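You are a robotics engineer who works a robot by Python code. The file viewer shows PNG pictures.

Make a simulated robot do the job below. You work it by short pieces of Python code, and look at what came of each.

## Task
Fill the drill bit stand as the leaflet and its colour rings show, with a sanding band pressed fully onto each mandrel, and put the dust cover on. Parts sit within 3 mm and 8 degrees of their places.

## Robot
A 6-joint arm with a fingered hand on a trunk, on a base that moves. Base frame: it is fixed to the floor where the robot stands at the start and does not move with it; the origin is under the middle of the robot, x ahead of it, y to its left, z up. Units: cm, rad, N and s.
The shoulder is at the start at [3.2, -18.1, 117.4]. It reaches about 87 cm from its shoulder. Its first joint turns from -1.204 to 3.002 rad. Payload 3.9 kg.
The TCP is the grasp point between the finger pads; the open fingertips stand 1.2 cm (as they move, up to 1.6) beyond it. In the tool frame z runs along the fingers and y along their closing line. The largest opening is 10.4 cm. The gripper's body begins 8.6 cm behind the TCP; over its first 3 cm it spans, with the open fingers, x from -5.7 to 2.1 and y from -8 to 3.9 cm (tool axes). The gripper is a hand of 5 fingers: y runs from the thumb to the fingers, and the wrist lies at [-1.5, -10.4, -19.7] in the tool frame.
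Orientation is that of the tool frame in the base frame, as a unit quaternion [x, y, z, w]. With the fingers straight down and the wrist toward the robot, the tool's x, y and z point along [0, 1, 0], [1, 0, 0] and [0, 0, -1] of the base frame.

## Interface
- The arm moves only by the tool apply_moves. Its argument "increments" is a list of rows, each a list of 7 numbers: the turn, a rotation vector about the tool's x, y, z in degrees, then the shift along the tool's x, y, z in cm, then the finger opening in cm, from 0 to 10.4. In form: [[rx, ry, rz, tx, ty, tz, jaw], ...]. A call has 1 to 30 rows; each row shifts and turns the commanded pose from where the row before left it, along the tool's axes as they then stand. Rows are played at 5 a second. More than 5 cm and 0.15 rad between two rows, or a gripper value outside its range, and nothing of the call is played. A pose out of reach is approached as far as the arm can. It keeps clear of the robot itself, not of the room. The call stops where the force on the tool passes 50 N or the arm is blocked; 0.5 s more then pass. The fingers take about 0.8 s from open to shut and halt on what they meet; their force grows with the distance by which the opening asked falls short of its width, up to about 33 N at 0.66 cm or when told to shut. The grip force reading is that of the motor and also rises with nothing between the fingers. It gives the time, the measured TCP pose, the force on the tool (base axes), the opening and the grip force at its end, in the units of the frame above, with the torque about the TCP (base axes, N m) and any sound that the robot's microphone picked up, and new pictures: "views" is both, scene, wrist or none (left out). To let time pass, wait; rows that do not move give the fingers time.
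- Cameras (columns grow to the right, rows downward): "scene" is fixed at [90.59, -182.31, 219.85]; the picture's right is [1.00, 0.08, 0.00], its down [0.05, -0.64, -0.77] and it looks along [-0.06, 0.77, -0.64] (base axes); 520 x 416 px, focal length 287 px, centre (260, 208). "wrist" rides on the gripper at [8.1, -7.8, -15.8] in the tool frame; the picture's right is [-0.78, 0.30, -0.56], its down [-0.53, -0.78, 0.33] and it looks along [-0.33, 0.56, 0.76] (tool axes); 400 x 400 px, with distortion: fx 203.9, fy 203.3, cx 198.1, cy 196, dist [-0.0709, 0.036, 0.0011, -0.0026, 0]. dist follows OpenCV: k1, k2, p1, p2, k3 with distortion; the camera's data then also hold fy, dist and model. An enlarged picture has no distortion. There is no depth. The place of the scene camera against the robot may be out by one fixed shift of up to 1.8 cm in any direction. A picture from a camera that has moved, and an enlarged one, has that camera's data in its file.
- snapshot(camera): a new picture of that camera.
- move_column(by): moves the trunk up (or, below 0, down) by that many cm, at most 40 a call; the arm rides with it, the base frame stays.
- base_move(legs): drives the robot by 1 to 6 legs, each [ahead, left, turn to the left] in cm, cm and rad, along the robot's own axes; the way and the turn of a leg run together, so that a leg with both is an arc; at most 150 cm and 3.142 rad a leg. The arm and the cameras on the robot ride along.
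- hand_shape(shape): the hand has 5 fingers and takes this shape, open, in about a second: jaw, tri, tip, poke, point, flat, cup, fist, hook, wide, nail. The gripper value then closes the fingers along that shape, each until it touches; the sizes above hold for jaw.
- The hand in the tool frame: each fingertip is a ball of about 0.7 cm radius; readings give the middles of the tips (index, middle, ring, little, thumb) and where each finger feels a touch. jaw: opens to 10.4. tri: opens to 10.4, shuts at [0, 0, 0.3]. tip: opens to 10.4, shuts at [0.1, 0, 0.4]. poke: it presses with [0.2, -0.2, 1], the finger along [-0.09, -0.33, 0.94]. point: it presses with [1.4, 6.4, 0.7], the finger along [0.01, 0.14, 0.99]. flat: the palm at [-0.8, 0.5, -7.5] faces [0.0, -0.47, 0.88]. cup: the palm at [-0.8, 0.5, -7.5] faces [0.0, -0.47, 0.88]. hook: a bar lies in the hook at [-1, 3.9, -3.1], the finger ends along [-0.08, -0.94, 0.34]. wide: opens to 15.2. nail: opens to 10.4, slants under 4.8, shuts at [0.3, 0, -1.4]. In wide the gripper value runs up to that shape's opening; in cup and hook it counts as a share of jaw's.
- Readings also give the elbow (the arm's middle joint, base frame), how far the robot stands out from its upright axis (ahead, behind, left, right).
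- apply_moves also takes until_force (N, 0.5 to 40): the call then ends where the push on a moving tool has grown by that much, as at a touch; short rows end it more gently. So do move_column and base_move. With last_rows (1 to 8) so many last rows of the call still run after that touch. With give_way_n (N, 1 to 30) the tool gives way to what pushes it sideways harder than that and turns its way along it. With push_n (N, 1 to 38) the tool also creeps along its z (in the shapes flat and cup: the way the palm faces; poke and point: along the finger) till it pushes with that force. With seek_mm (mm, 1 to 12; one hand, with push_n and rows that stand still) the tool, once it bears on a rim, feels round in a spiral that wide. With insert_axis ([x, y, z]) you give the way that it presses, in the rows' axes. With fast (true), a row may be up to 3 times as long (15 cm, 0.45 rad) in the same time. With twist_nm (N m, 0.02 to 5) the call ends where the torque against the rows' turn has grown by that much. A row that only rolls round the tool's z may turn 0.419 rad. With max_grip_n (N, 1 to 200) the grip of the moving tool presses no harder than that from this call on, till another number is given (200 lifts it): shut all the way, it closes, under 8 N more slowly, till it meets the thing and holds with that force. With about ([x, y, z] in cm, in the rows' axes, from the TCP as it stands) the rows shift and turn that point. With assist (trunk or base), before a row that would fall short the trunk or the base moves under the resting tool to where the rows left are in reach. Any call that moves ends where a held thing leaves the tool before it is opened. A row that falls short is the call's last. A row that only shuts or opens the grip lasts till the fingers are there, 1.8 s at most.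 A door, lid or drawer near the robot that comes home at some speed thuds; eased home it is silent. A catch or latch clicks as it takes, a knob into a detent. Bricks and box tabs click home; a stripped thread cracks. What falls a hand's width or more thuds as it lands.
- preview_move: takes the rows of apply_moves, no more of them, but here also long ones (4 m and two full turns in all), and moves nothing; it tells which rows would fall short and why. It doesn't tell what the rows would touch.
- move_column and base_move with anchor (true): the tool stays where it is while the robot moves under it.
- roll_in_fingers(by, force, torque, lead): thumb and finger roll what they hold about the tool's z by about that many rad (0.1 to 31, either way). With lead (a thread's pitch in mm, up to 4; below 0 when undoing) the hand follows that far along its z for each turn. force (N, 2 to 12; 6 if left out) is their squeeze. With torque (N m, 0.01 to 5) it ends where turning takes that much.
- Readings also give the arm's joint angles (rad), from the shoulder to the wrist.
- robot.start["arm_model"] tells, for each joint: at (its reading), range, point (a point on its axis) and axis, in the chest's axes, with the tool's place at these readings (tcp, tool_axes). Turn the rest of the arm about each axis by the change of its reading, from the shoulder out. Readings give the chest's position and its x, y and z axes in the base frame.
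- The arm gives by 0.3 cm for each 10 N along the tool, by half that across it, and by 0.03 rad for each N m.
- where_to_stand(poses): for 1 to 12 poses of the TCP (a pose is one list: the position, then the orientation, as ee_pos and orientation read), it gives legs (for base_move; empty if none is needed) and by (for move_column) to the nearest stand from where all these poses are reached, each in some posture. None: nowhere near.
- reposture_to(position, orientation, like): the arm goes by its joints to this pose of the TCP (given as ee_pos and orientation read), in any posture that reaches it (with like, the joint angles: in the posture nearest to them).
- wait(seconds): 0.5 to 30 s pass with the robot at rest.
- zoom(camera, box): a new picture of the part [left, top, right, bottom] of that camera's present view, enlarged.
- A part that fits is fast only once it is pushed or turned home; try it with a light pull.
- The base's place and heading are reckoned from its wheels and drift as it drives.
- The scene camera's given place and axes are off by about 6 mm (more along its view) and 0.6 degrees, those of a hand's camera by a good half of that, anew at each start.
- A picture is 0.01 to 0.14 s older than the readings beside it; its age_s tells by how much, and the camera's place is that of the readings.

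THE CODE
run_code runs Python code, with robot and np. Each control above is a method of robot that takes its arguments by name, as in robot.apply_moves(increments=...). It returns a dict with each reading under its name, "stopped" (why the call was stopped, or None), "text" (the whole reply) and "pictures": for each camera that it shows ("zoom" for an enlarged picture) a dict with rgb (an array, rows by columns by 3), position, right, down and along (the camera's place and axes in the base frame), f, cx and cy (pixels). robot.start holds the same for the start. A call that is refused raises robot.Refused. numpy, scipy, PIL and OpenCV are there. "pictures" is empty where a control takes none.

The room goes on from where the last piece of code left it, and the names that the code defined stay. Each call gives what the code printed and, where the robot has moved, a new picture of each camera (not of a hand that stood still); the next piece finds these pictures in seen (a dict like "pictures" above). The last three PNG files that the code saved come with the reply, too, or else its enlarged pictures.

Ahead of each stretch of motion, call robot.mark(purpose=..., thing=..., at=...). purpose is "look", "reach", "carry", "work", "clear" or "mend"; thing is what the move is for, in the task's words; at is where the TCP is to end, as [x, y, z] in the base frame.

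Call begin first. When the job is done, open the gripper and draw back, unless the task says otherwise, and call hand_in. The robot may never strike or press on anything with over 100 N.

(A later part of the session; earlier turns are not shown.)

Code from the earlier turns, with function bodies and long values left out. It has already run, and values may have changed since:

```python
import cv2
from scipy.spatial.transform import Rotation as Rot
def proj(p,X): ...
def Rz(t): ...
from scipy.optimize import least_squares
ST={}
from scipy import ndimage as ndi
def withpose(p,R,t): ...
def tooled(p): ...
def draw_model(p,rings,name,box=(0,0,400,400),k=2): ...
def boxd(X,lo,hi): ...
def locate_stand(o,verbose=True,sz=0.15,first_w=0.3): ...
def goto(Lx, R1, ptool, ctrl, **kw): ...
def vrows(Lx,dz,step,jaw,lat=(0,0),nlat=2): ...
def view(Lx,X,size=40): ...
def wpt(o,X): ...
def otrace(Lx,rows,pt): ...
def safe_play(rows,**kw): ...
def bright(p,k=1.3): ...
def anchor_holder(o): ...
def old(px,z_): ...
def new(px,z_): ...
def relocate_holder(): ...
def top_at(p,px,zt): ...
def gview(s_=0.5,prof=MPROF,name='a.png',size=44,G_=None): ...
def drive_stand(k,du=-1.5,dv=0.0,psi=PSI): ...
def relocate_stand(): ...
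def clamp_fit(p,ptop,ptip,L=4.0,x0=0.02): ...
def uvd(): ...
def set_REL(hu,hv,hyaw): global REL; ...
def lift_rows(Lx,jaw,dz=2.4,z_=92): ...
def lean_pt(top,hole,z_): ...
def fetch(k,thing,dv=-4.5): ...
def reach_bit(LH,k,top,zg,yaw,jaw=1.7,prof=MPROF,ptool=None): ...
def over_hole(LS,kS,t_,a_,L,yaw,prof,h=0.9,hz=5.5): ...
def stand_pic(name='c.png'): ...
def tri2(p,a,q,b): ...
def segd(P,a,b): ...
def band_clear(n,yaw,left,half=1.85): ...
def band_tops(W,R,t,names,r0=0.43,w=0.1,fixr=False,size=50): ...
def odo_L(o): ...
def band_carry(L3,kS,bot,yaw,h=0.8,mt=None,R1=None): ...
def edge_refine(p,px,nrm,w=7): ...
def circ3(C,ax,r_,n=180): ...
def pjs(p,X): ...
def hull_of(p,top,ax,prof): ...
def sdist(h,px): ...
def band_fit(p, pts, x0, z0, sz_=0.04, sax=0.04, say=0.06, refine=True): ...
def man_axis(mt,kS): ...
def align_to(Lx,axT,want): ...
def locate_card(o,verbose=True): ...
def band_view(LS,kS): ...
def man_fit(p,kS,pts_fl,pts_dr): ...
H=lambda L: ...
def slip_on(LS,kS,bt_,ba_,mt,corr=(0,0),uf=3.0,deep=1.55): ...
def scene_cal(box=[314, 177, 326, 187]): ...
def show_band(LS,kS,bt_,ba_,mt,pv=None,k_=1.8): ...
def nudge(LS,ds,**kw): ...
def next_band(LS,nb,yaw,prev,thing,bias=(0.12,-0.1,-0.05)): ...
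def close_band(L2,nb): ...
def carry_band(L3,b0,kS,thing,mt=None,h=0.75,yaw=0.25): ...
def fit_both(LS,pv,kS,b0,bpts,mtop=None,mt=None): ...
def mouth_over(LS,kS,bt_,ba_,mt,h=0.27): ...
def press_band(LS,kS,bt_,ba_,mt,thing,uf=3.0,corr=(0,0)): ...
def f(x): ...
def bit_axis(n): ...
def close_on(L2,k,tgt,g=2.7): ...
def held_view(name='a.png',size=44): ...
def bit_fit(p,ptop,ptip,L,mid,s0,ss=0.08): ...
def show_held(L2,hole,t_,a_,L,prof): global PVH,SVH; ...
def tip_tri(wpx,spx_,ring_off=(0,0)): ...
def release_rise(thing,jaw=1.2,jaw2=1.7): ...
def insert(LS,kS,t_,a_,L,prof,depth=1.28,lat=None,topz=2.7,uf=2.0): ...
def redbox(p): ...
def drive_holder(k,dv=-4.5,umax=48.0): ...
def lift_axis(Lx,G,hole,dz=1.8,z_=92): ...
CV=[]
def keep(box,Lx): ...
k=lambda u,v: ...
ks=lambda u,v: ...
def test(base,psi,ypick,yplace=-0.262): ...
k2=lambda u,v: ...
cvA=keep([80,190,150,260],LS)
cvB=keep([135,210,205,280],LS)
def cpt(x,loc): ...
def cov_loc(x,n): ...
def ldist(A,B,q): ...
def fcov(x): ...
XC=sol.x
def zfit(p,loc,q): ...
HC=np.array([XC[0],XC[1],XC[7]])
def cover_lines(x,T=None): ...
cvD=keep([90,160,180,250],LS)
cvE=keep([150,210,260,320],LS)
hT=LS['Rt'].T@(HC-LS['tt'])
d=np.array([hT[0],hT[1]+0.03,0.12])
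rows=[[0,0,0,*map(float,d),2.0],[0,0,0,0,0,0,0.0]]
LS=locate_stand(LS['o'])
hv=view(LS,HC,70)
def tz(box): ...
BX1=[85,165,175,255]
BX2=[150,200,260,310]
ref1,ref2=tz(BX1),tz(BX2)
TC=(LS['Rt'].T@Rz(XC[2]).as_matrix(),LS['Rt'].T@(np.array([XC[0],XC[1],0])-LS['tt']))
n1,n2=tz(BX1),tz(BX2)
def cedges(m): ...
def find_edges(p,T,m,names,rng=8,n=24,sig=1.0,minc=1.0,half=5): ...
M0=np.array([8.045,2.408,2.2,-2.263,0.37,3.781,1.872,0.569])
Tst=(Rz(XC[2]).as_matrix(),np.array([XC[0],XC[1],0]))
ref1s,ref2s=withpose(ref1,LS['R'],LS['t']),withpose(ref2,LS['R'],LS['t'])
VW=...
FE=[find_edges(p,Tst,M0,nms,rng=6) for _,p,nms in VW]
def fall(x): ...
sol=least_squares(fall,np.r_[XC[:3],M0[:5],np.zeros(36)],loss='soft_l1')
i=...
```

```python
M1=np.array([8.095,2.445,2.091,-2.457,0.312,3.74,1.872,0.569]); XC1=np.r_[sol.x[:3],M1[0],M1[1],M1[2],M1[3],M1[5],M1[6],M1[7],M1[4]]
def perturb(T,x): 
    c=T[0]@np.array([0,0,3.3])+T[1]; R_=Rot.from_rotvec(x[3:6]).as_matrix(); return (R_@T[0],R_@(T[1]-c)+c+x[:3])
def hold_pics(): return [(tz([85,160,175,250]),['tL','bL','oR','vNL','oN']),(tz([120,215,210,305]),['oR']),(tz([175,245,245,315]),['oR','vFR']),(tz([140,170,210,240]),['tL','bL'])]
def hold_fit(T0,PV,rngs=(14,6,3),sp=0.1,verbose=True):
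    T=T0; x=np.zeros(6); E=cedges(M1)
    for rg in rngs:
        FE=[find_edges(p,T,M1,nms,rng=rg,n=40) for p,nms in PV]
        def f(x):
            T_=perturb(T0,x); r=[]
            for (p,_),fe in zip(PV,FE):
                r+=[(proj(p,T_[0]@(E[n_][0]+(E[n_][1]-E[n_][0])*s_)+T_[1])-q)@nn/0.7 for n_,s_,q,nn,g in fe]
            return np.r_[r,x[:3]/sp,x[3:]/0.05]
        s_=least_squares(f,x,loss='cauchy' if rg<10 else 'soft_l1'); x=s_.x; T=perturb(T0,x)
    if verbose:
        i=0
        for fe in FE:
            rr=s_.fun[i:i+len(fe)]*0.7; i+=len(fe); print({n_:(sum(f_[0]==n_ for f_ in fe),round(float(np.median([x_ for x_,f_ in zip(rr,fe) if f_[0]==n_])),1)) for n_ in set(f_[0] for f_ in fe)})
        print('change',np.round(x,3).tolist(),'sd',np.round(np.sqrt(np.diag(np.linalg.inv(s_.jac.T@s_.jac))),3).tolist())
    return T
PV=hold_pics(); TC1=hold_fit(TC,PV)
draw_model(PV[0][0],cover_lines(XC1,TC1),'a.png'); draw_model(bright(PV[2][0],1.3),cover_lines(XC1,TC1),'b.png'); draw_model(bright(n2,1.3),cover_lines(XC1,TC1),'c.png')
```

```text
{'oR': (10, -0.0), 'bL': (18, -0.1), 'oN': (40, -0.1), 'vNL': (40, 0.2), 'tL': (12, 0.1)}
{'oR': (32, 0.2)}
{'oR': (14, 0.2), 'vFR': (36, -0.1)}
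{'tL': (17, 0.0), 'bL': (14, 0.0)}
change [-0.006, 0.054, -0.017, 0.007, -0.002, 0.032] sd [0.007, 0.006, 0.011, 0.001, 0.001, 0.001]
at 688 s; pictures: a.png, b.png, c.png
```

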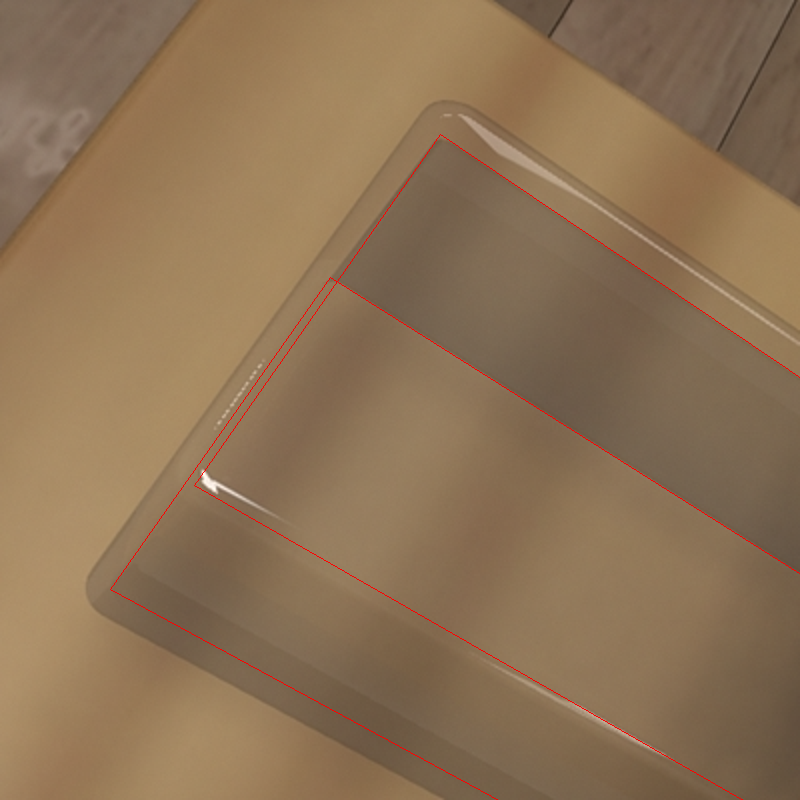

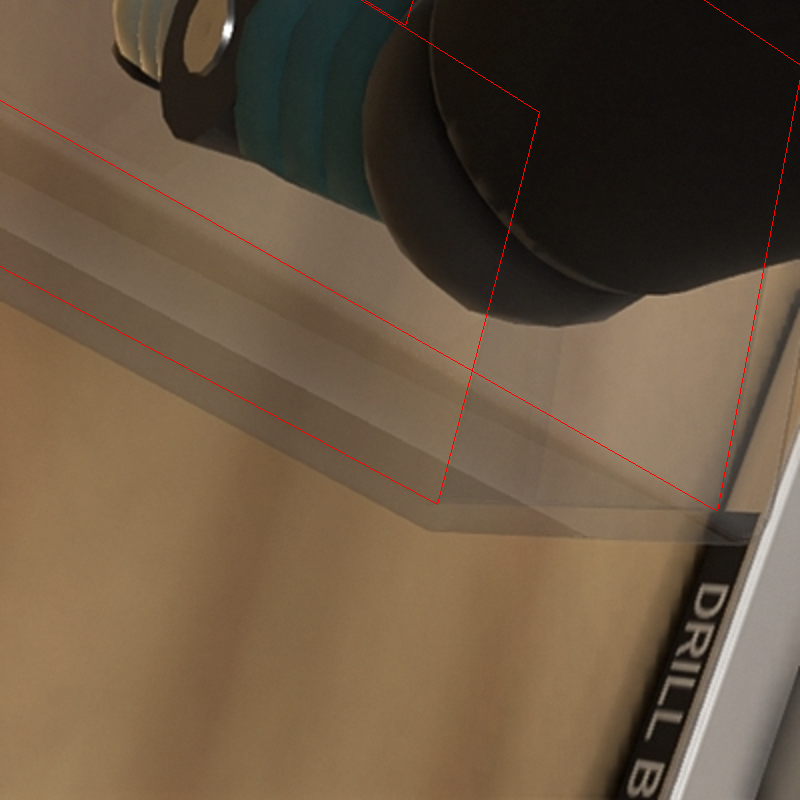

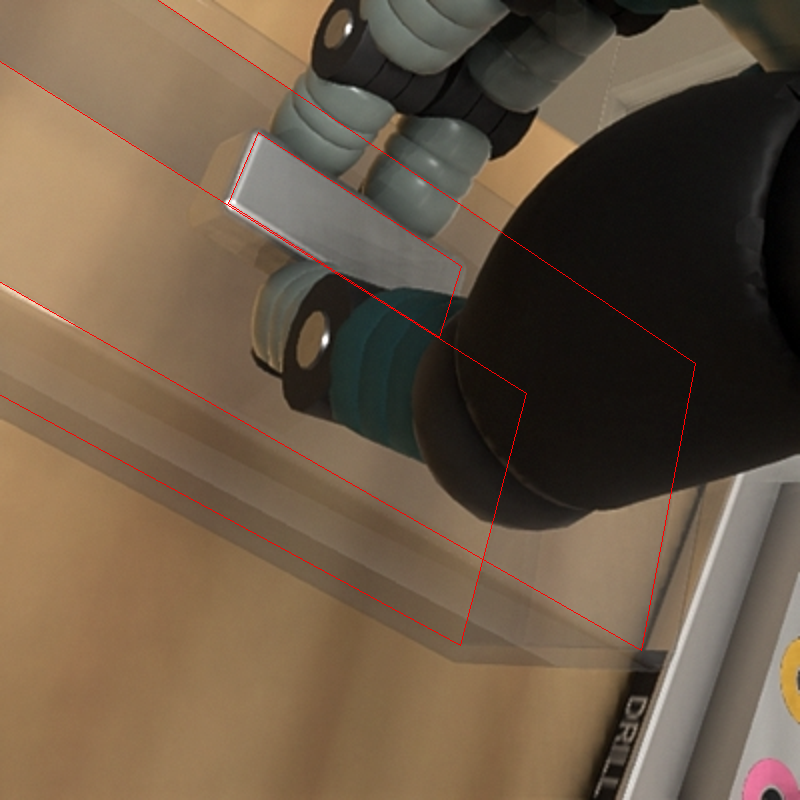

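```python
LS=locate_stand(LS['o'])
BC=np.array([1.25,-6.5,0.]); RCS=Rz(-np.pi/2).as_matrix()
def rimT(T): return T[0]@np.array([0,0,M1[3]])+T[1]
def cov_state(Lx,T):
    Rc=Lx['Rt']@T[0]; c=Lx['Rt']@rimT(T)+Lx['tt']; e=Rot.from_matrix(Rc@RCS.T).as_rotvec()
    cs=[c+Rc@[sx*M1[0],sy*M1[1],0]-(BC+RCS@[sx*M1[0],sy*M1[1],0]) for sx in (-1,1) for sy in (-1,1)]
    print('rim centre off',np.round(c-BC,3).tolist(),'turn',np.round(e,4).tolist(),'\n corners (left-front,left-back,right-front,right-back)',np.round(cs,2).tolist()); return c-BC,e
def rim_clear(Lx,rows,T):
    a,b=M1[0]+M1[4],M1[1]+M1[4]
    per=[[x,sy*b,M1[3]] for x in np.linspace(-a,a,9) for sy in (-1,1)]+[[sx*a,0,M1[3]] for sx in (-1,1)]
    tr=np.array([otrace(Lx,rows,T[0]@np.array(q)+T[1]) for q in per])
    return np.round(boxd(tr.reshape(-1,3),[-0.7,-13.7,-2.4],[3.2,0.7,3.2]).reshape(len(per),-1).min(0),1)
R1=RCS@TC1[0].T; pt=rimT(TC1); p0=LS['Rt']@pt+LS['tt']; print(p0)
rows=goto(LS,R1,pt,[p0+[0,0,6.5],p0+[2,0,8],BC+[-3,0,6.5],BC+[0,0,6.2],BC+[0,0,4.0]],jaw=0.0,vmax=2.0,wmax=0.125,rot_span=(0.08,0.9))
print(len(rows)); print(np.round(otrace(LS,rows,pt),1).tolist()); print(rim_clear(LS,rows,TC1).tolist())
print(robot.preview_move(increments=rows)['text'][:300])
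```

```text
stand 10 rings, max px 0.3 dz,tilt [0.1611, -0.0003, -0.0008] tool [-16.07  -5.96   5.66] [-0.0068, 0.0056, 1.8076]
[-16.04  -6.09  -0.51]
24
[[-16.0, -6.1, -0.1], [-16.0, -6.1, 0.4], [-15.9, -6.1, 1.1], [-15.8, -6.1, 1.9], [-15.6, -6.2, 2.7], [-15.2, -6.2, 3.6], [-14.5, -6.2, 4.4], [-13.7, -6.2, 5.1], [-12.6, -6.3, 5.6], [-11.5, -6.3, 5.9], [-10.3, -6.3, 6.2], [-9.1, -6.3, 6.3], [-7.8, -6.4, 6.4], [-6.6, -6.4, 6.4], [-5.4, -6.4, 6.4], [-4.2, -6.4, 6.3], [-3.1, -6.4, 6.2], [-2.1, -6.5, 6.0], [-1.1, -6.5, 5.9], [-0.3, -6.5, 5.6], [0.4, -6.5, 5.3], [1.0, -6.5, 4.9], [1.2, -6.5, 4.4], [1.2, -6.5, 4.0]]
[6.5, 6.5, 6.5, 6.4, 6.3, 6.0, 5.3, 4.5, 3.9, 3.4, 3.1, 3.1, 3.2, 3.2, 3.2, 3.1, 3.0, 2.8, 2.7, 2.4, 2.1, 1.8, 1.4, 1.1]
every row is in reach
fingertips at the last pose, as now bent (base frame): [[150.6, 2.4, 92.4], [150.6, 0.7, 92.4], [149.0, -1.0, 99.3], [149.1, -2.2, 99.8], [148.0, 1.5, 92.5]]
at 688 s; pictures: scene, wrist, 1746_zoom.png, 1747_zoom.png
```

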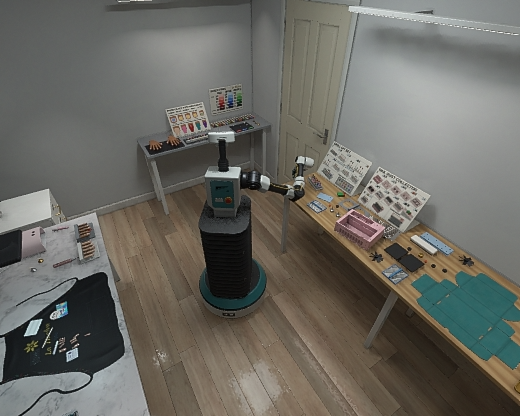

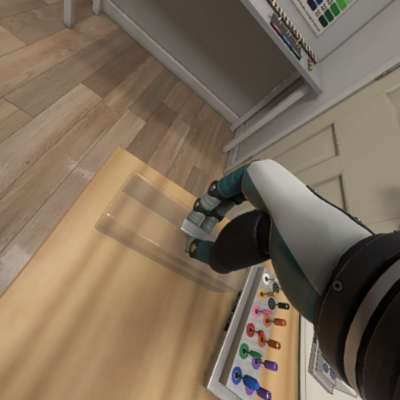

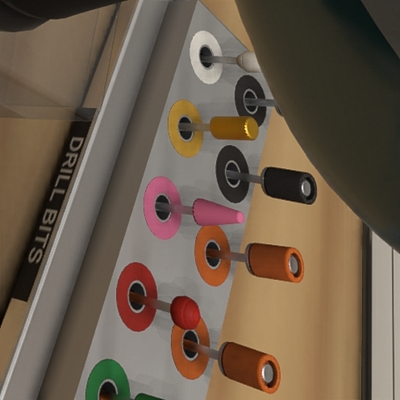

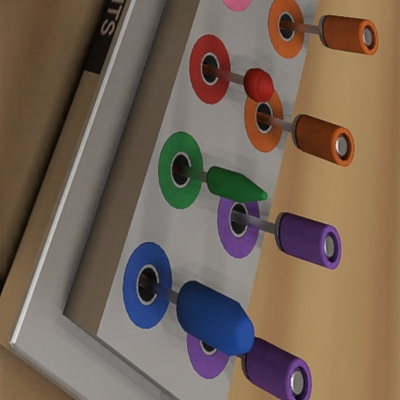

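```python
r=safe_play(rows); print(ST['fingertips'])
LS=locate_stand(LS['o'])
PV=hold_pics(); TC2=hold_fit(TC1,PV); cov_state(LS,TC2)
def blk_lines(Lx):
    f=lambda X:Lx['Rt'].T@(np.array(X,float)-Lx['tt'])
    return [[f([x,y,z]) for x,y in ((-1.1,1.5),(3.6,1.5),(3.6,-14.5),(-1.1,-14.5),(-1.1,1.5))] for z in (0,)]
draw_model(PV[0][0],cover_lines(XC1,TC2),'a.png'); draw_model(bright(PV[2][0],1.3),cover_lines(XC1,TC2),'b.png'); stand_pic()
```

```text
t 692.8 uv [109.94 -57.1   92.81] rot [ 0.   -0.01 -0.23] F [-0.3, 0.2, 0.0] open 1.07 grip 6.9 stopped None tips [0.83, 1.09, 0.42] [0.11, -1.39, 0.31]
{'touch': [[0.86, 0.59, 0.42], [-0.88, 0.62, 0.37], None, None, [-0.02, -0.84, 0.33]], "joints allow a turn about the tool's z of": [0.349, -1.047]}
[[0.83, 1.09, 0.42], [-0.94, 1.09, 0.38], [-2.47, -0.51, -6.43], [-3.76, -0.57, -6.96], [0.11, -1.39, 0.31]]
stand 11 rings, max px 0.23 dz,tilt [0.0036, -0.0003, 0.0007] tool [ 1.4  -6.35 10.13] [0.0035, -0.0072, 0.0279]
{'oR': (9, -0.1), 'bL': (18, -0.2), 'oN': (40, -0.2), 'vNL': (40, 0.2), 'tL': (12, 0.1)}
{'oR': (25, 0.2)}
{'oR': (12, 0.1), 'vFR': (30, 0.0)}
{'tL': (16, -0.0), 'bL': (14, -0.0)}
change [-0.017, 0.007, -0.018, 0.014, -0.003, -0.007] sd [0.008, 0.006, 0.011, 0.001, 0.002, 0.001]
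rim centre off [0.041, 0.129, 3.979] turn [-0.0018, 0.0074, 0.0054] 
 corners (left-front,left-back,right-front,right-back) [[-0.0, 0.12, 3.98], [-0.0, 0.14, 3.95], [0.09, 0.12, 4.01], [0.08, 0.14, 3.98]]
at 693 s; pictures: scene, wrist, a.png, b.png, c.png
```

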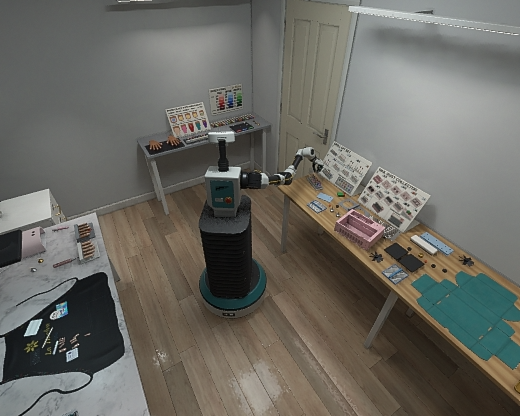

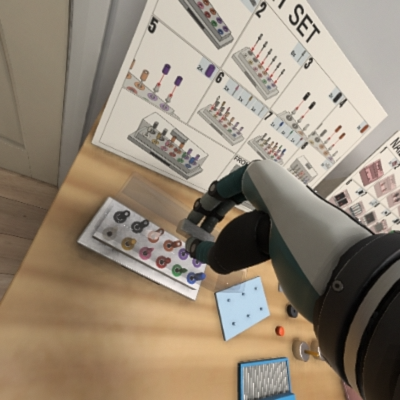

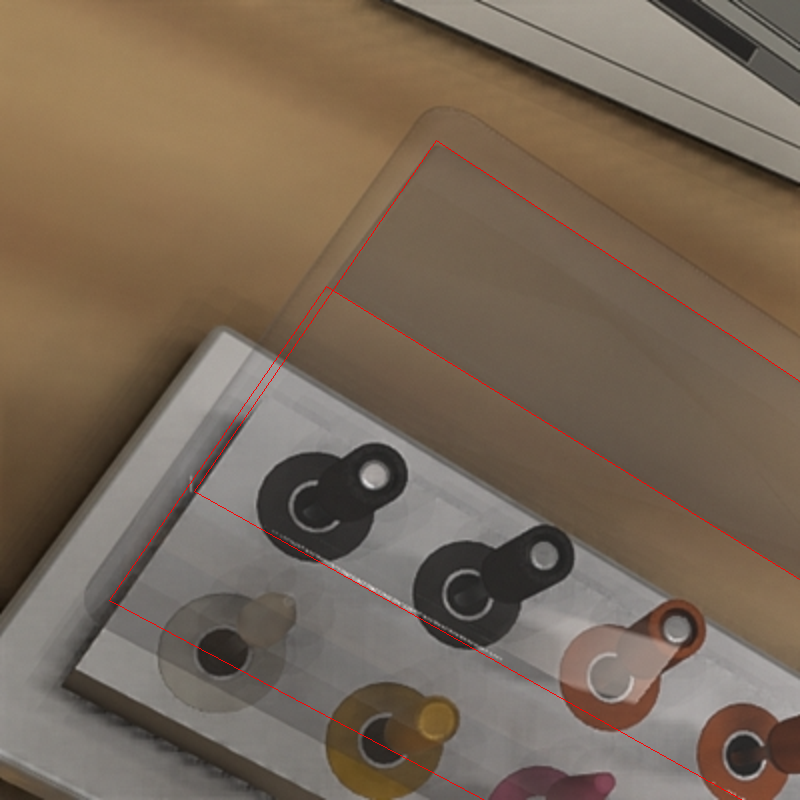

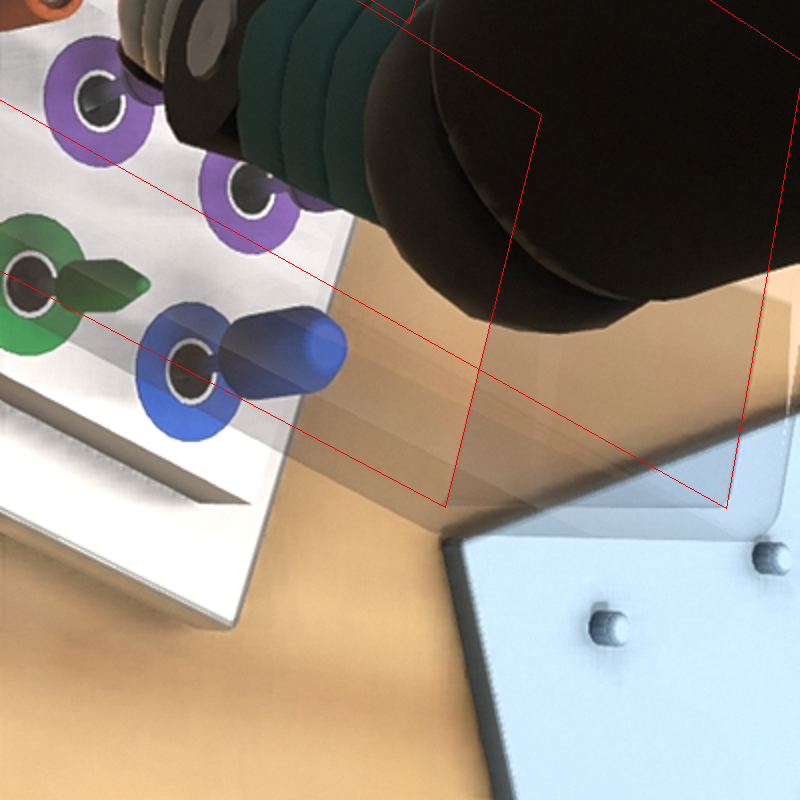

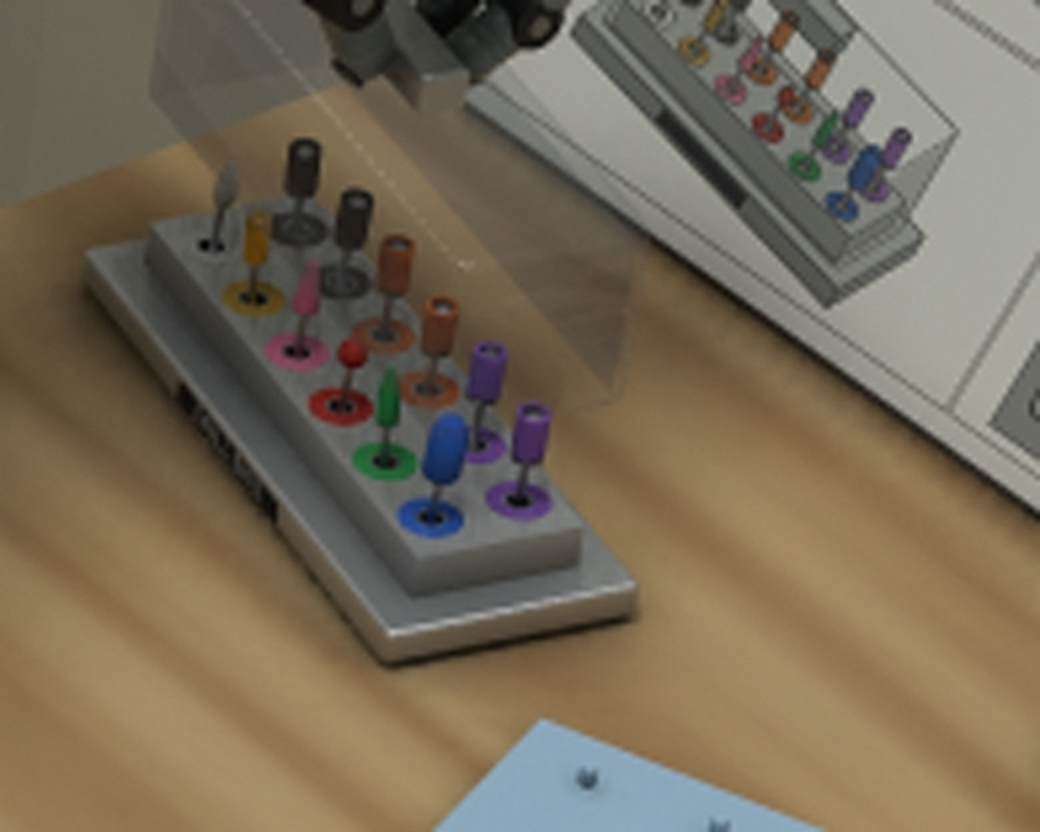

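```python
R1=RCS@TC2[0].T; pt=rimT(TC2)
rows=goto(LS,R1,pt,[BC+[0,0,3.2],BC+[0,0,2],BC+[0,0,0.45]],jaw=0.0,vmax=0.8,rot_span=(0,0.4))
print(np.round(otrace(LS,rows,pt),2).tolist())
r=safe_play(rows,until_force=2.5); print(ST['fingertips'])
LS=locate_stand(LS['o'])
PV=hold_pics(); TC3=hold_fit(TC2,PV,rngs=(6,3,2)); cov_state(LS,TC3)
draw_model(PV[0][0],cover_lines(XC1,TC3),'a.png'); draw_model(bright(PV[2][0],1.1),cover_lines(XC1,TC3),'b.png'); stand_pic()
```

```text
[[1.27, -6.42, 3.61], [1.26, -6.47, 2.98], [1.26, -6.49, 2.22], [1.25, -6.5, 1.46], [1.25, -6.5, 0.83], [1.25, -6.5, 0.45]]
t 694.7 uv [109.92 -57.11  89.22] rot [ 0.   -0.01 -0.23] F [0.9, 0.2, -0.7] open 1.16 grip 7.4 stopped None tips [0.73, 1.08, 0.33] [-0.13, -1.42, 0.33]
{'touch': [[0.86, 0.55, 0.28], [-0.85, 0.55, 0.38], None, None, [-0.19, -0.87, 0.25]], "joints allow a turn about the tool's z of": [0.349, -1.047]}
[[0.73, 1.08, 0.33], [-0.94, 1.09, 0.38], [-2.47, -0.51, -6.43], [-3.6, -0.58, -7.12], [-0.13, -1.42, 0.33]]
stand 10 rings, max px 0.18 dz,tilt [0.0832, -0.0018, 0.001] tool [ 1.39 -6.47  6.55] [0.0034, -0.0063, 0.0276]
{'oR': (5, -0.1), 'bL': (14, -0.2), 'oN': (40, -0.2), 'vNL': (40, 0.2), 'tL': (12, 0.1)}
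{'oR': (6, 0.1)}
{'oR': (1, 1.5), 'vFR': (30, 0.1)}
{'tL': (16, -0.1), 'bL': (8, -0.0)}
change [-0.022, -0.383, -0.557, -0.026, 0.014, -0.043] sd [0.007, 0.011, 0.021, 0.001, 0.002, 0.001]
rim centre off [-0.207, 0.059, 0.961] turn [0.0121, -0.0178, 0.0486] 
 corners (left-front,left-back,right-front,right-back) [[-0.6, -0.07, 1.01], [-0.6, 0.17, 1.1], [0.19, -0.05, 0.82], [0.18, 0.19, 0.91]]
at 695 s; pictures: scene, wrist, a.png, b.png, c.png
```

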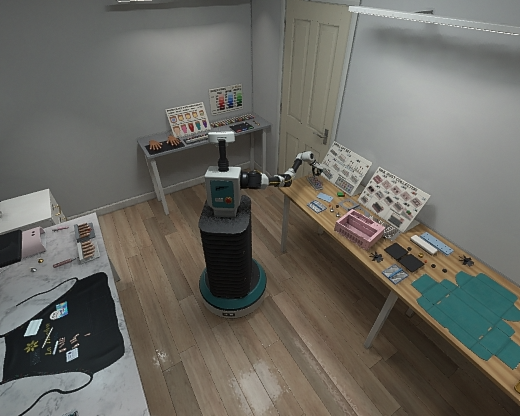

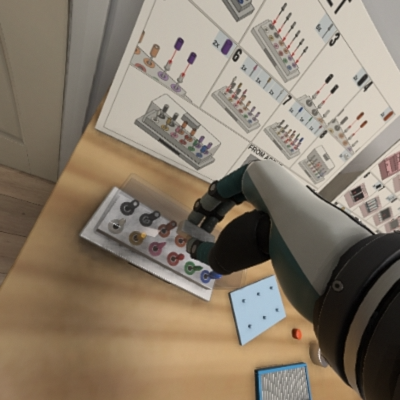

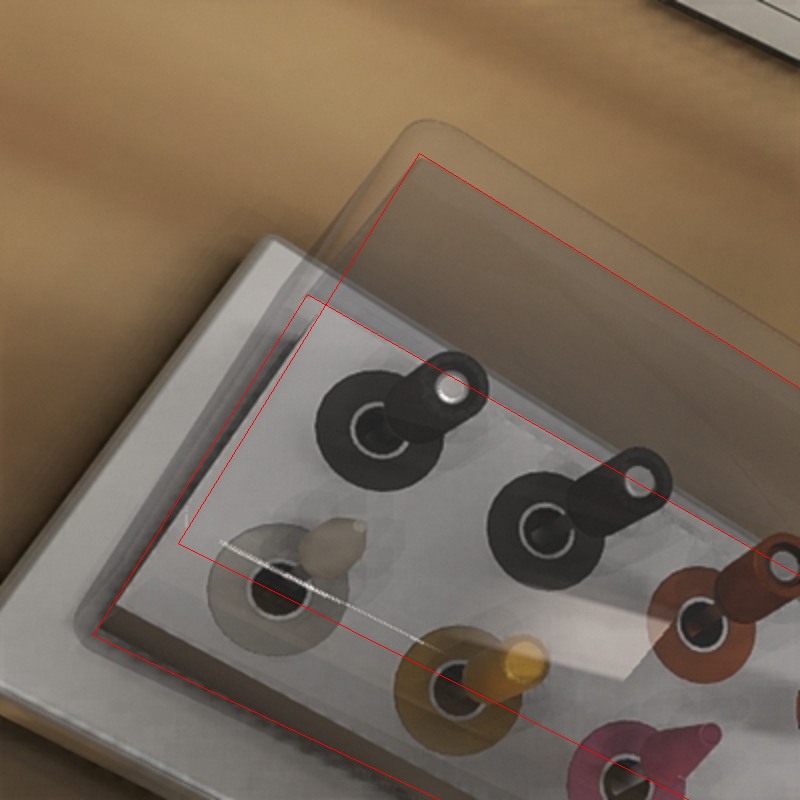

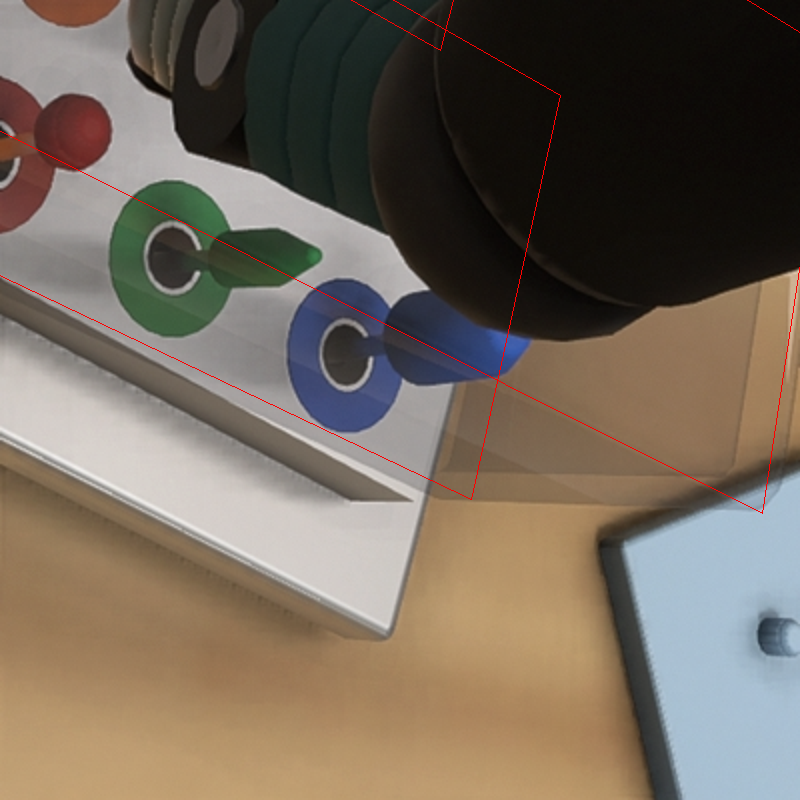

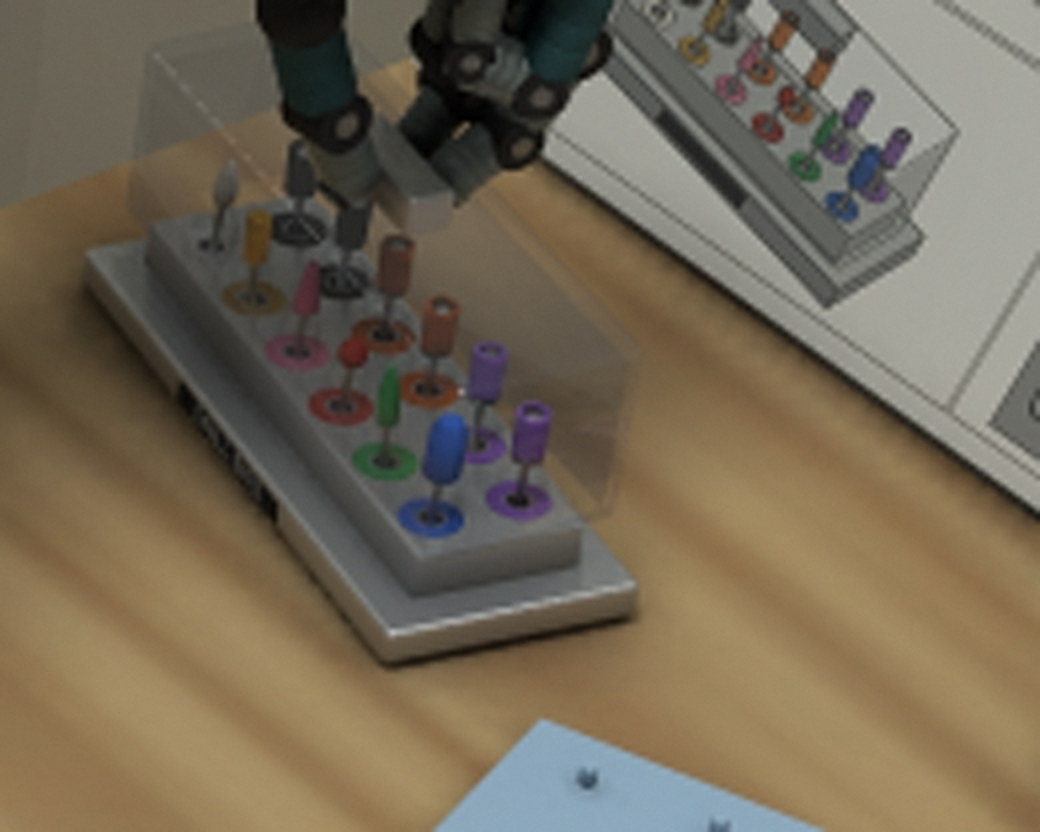

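```python
T0=perturb(TC2,np.array([0,0,0,0,0,-0.045]))
TC3=hold_fit(T0,PV,rngs=(8,4,2),sp=0.05); cov_state(LS,TC3)
draw_model(PV[0][0],cover_lines(XC1,TC3),'a.png'); draw_model(bright(PV[2][0],1.1),cover_lines(XC1,TC3),'b.png'); draw_model(bright(PV[3][0],1.1),cover_lines(XC1,TC3),'c.png')
```

```text
{'oR': (9, -0.1), 'bL': (15, -0.1), 'oN': (40, -0.1), 'vNL': (40, 0.1), 'tL': (12, 0.1)}
{'oR': (18, 0.3)}
{'oR': (13, 0.3), 'vFR': (40, -0.1)}
{'tL': (16, -0.0), 'bL': (9, 0.0)}
change [-0.066, -0.03, -0.008, -0.012, 0.021, -0.001] sd [0.006, 0.007, 0.013, 0.001, 0.001, 0.001]
rim centre off [0.069, 0.064, 0.414] turn [0.019, -0.004, 0.0517] 
 corners (left-front,left-back,right-front,right-back) [[-0.35, -0.07, 0.56], [-0.35, 0.18, 0.58], [0.49, -0.05, 0.25], [0.48, 0.2, 0.27]]
at 695 s; pictures: a.png, b.png, c.png
```

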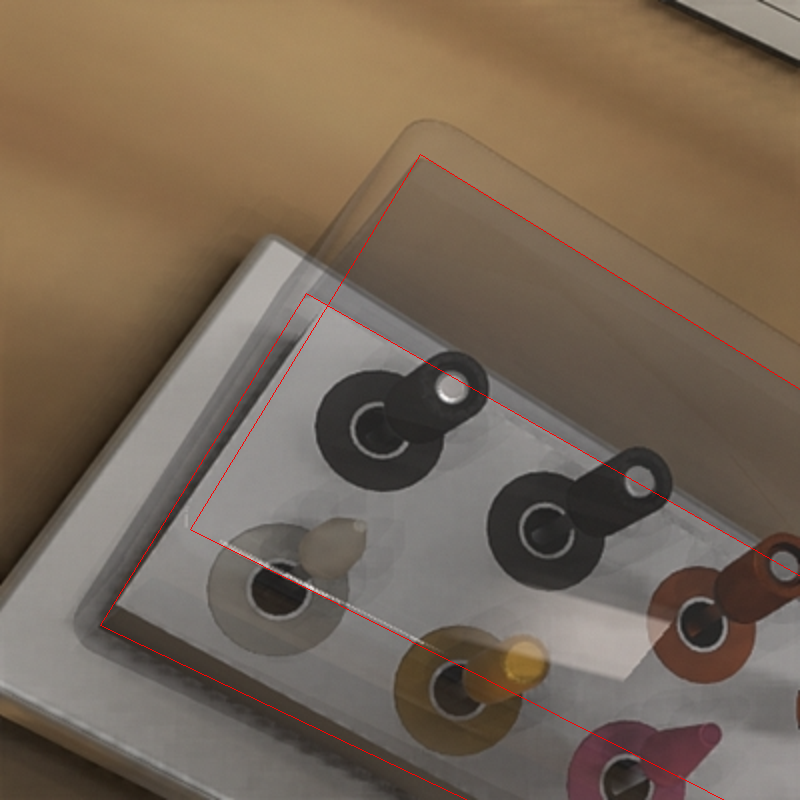

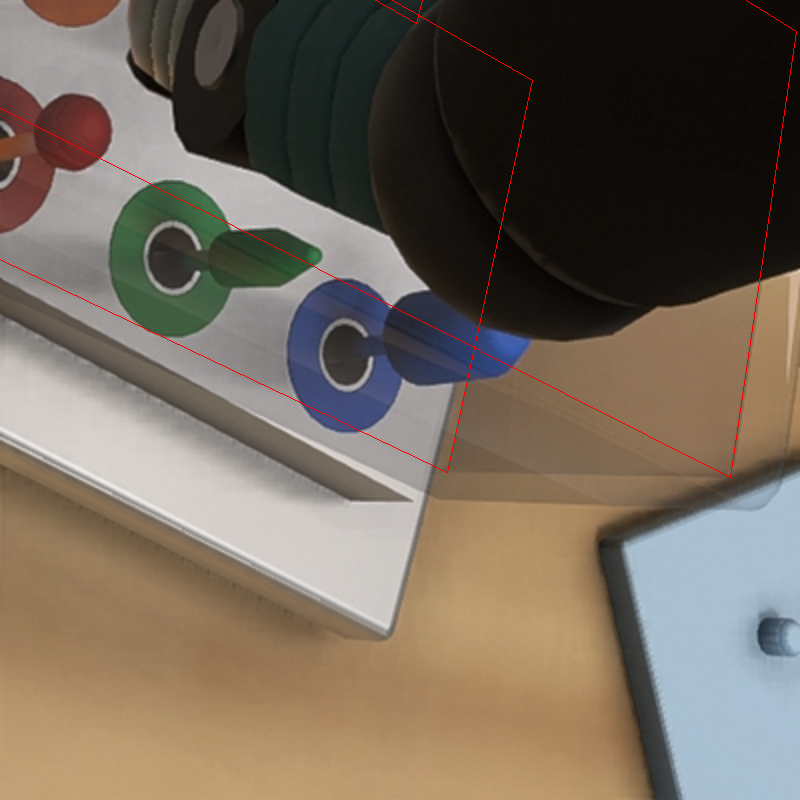

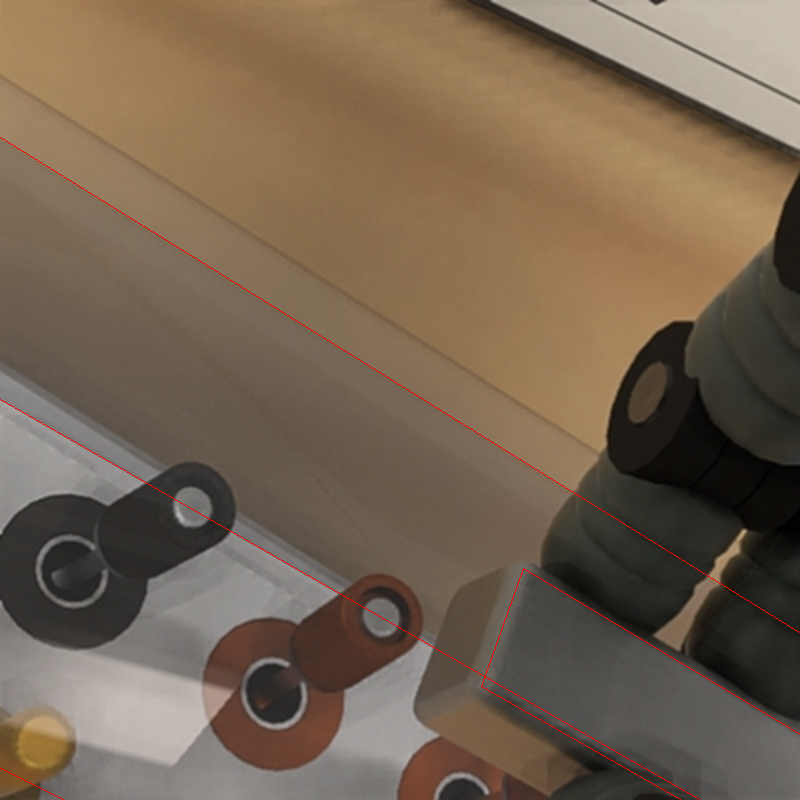

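```python
def cov_move(Lx,T,z,n=2,**kw):
    R1=RCS@T[0].T; pt=rimT(T)
    rows=goto(Lx,R1,pt,[BC+[0,0,z]],jaw=0.0,vmax=0.6,nmin=n)
    r=safe_play(rows,**kw); print(ST['fingertips']); return r
def cov_meas(Lx,T,cands=((0,0),)):
    global PV
    L2=locate_stand(Lx['o']); PV=hold_pics(); best=None
    for dy in (0,-0.02,0.02,-0.04,0.04):
        T_=hold_fit(perturb(T,np.array([0,0,0,0,0,dy])),PV,rngs=(8,4,2),sp=0.05,verbose=False)
        sc_=sum(len(find_edges(p,T_,M1,nms,rng=1,n=40)) for p,nms in PV)
        if best is None or sc_>best[0]: best=(sc_,T_,dy)
    T_=best[1]; print('edges',best[0],'start',best[2],'turn in hand',np.round(Rot.from_matrix(T_[0]@T[0].T).as_rotvec(),3)); cov_state(L2,T_)
    draw_model(PV[0][0],cover_lines(XC1,T_),'a.png'); draw_model(bright(PV[2][0],1.1),cover_lines(XC1,T_),'b.png'); stand_pic()
    return L2,T_
cov_move(LS,TC3,0.25,n=3)
LS,TC4=cov_meas(LS,TC3)
```

```text
t 695.5 uv [109.85 -57.15  89.14] rot [-0.01 -0.   -0.28] F [-0.2, -1.2, -0.4] open 1.01 grip 7.3 stopped None tips [0.93, 1.06, 0.38] [-0.13, -1.42, 0.33]
{'touch': [[0.91, 0.56, 0.38], [-0.94, 0.62, 0.4], None, None, [0.05, -0.81, 0.3]], "joints allow a turn about the tool's z of": [0.349, -1.047]}
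[[0.93, 1.06, 0.38], [-0.94, 1.09, 0.38], [-2.47, -0.51, -6.43], [-3.6, -0.58, -7.12], [-0.13, -1.42, 0.33]]
stand 10 rings, max px 0.22 dz,tilt [0.0817, -0.0005, 0.0002] tool [ 1.3  -6.44  6.4 ] [-0.012, -0.0042, -0.0225]
edges 185 start 0 turn in hand [-0.   -0.01  0.01]
rim centre off [0.002, -0.008, 0.204] turn [-0.0058, -0.0061, -0.0059] 
 corners (left-front,left-back,right-front,right-back) [[0.05, 0.01, 0.14], [0.05, -0.02, 0.17], [-0.05, 0.01, 0.23], [-0.05, -0.02, 0.26]]
at 696 s; pictures: scene, wrist, a.png, b.png, c.png
```

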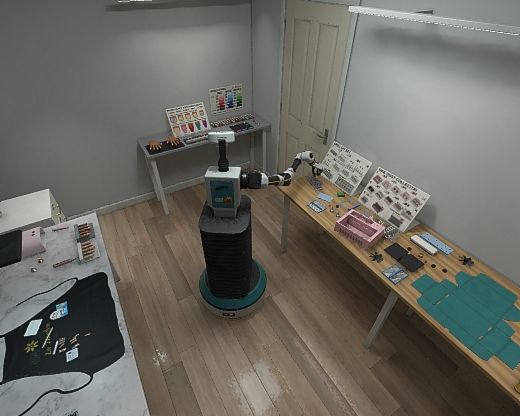

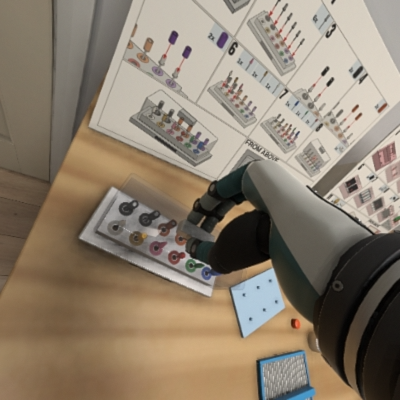

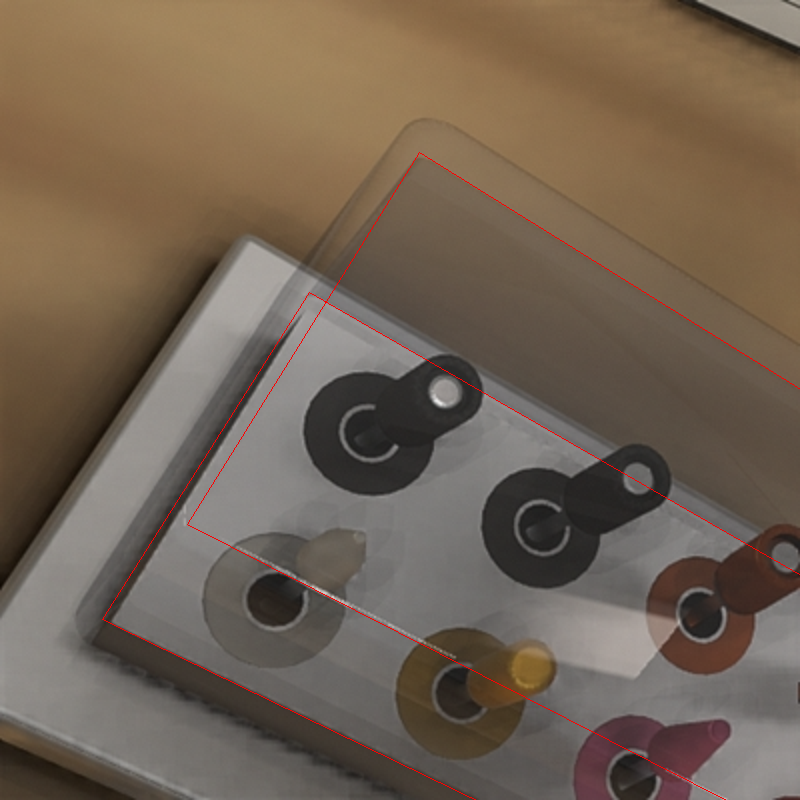

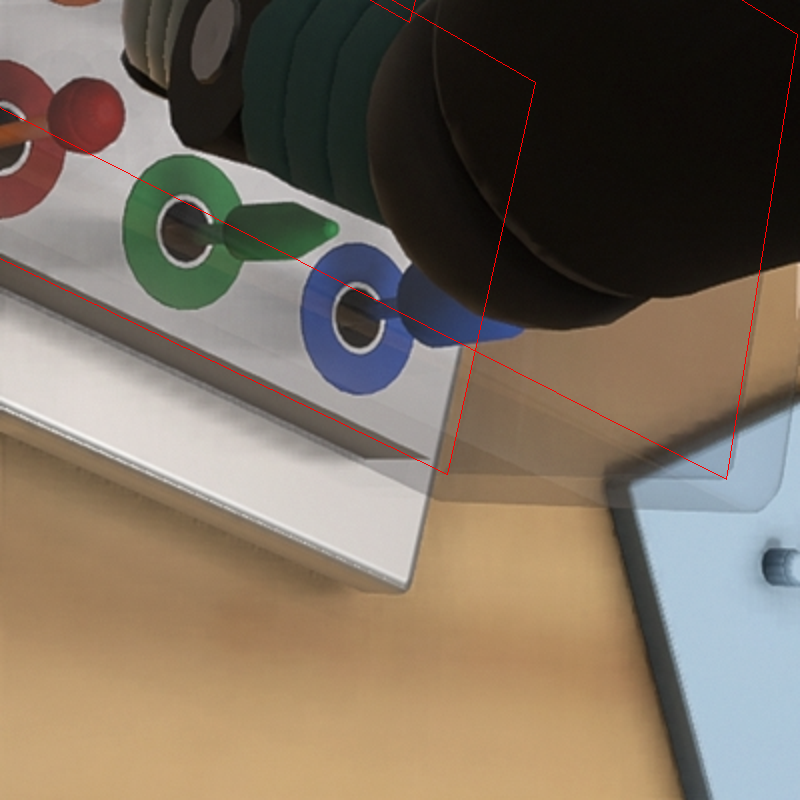

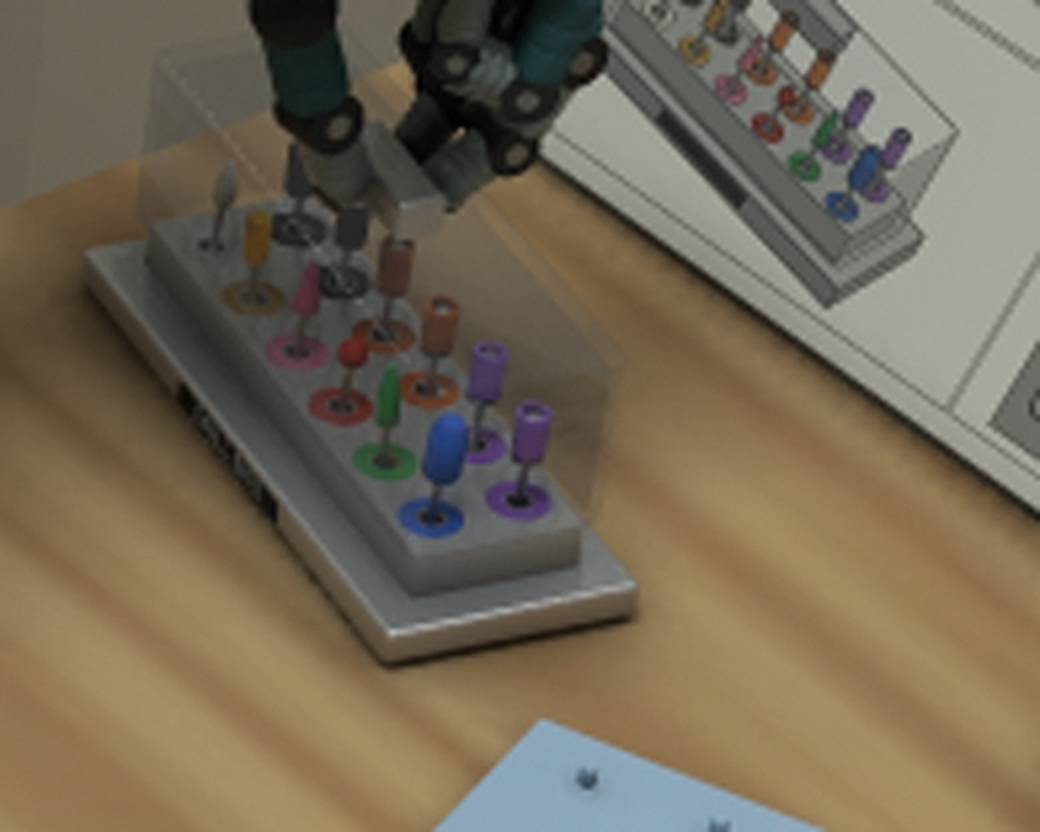

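```python
rows=vrows(LS,-1.6,0.33,0.0)
r=safe_play(rows,until_force=3.0); print(ST['fingertips'], r.get('heard'))
LS,TC5=cov_meas(LS,TC4)
```

```text
t 697.1 uv [109.73 -57.26  87.6 ] rot [-0.01 -0.01 -0.28] F [0.3, 0.4, 1.4] open 1.05 grip 7.6 stopped None tips [0.93, 1.06, 0.38] [0.0, -1.39, 0.24]
{'touch': [[0.88, 0.61, 0.38], [-0.91, 0.57, 0.39], None, None, [0.07, -0.9, 0.41]], "joints allow a turn about the tool's z of": [0.349, -1.047]}
[[0.93, 1.06, 0.38], [-0.94, 1.09, 0.38], [-2.47, -0.51, -6.43], [-3.6, -0.58, -7.12], [0.0, -1.39, 0.24]] None
stand 9 rings, max px 0.24 dz,tilt [0.0484, -0.0016, 0.0017] tool [ 1.3  -6.53  4.92] [-0.0102, -0.0059, -0.0231]
edges 200 start 0 turn in hand [0.01 0.   0.  ]
rim centre off [-0.029, -0.033, -1.223] turn [-0.0, 0.0026, -0.0071] 
 corners (left-front,left-back,right-front,right-back) [[0.03, -0.02, -1.22], [0.03, -0.05, -1.23], [-0.09, -0.02, -1.22], [-0.09, -0.05, -1.23]]
at 697 s; pictures: scene, wrist, a.png, b.png, c.png
```

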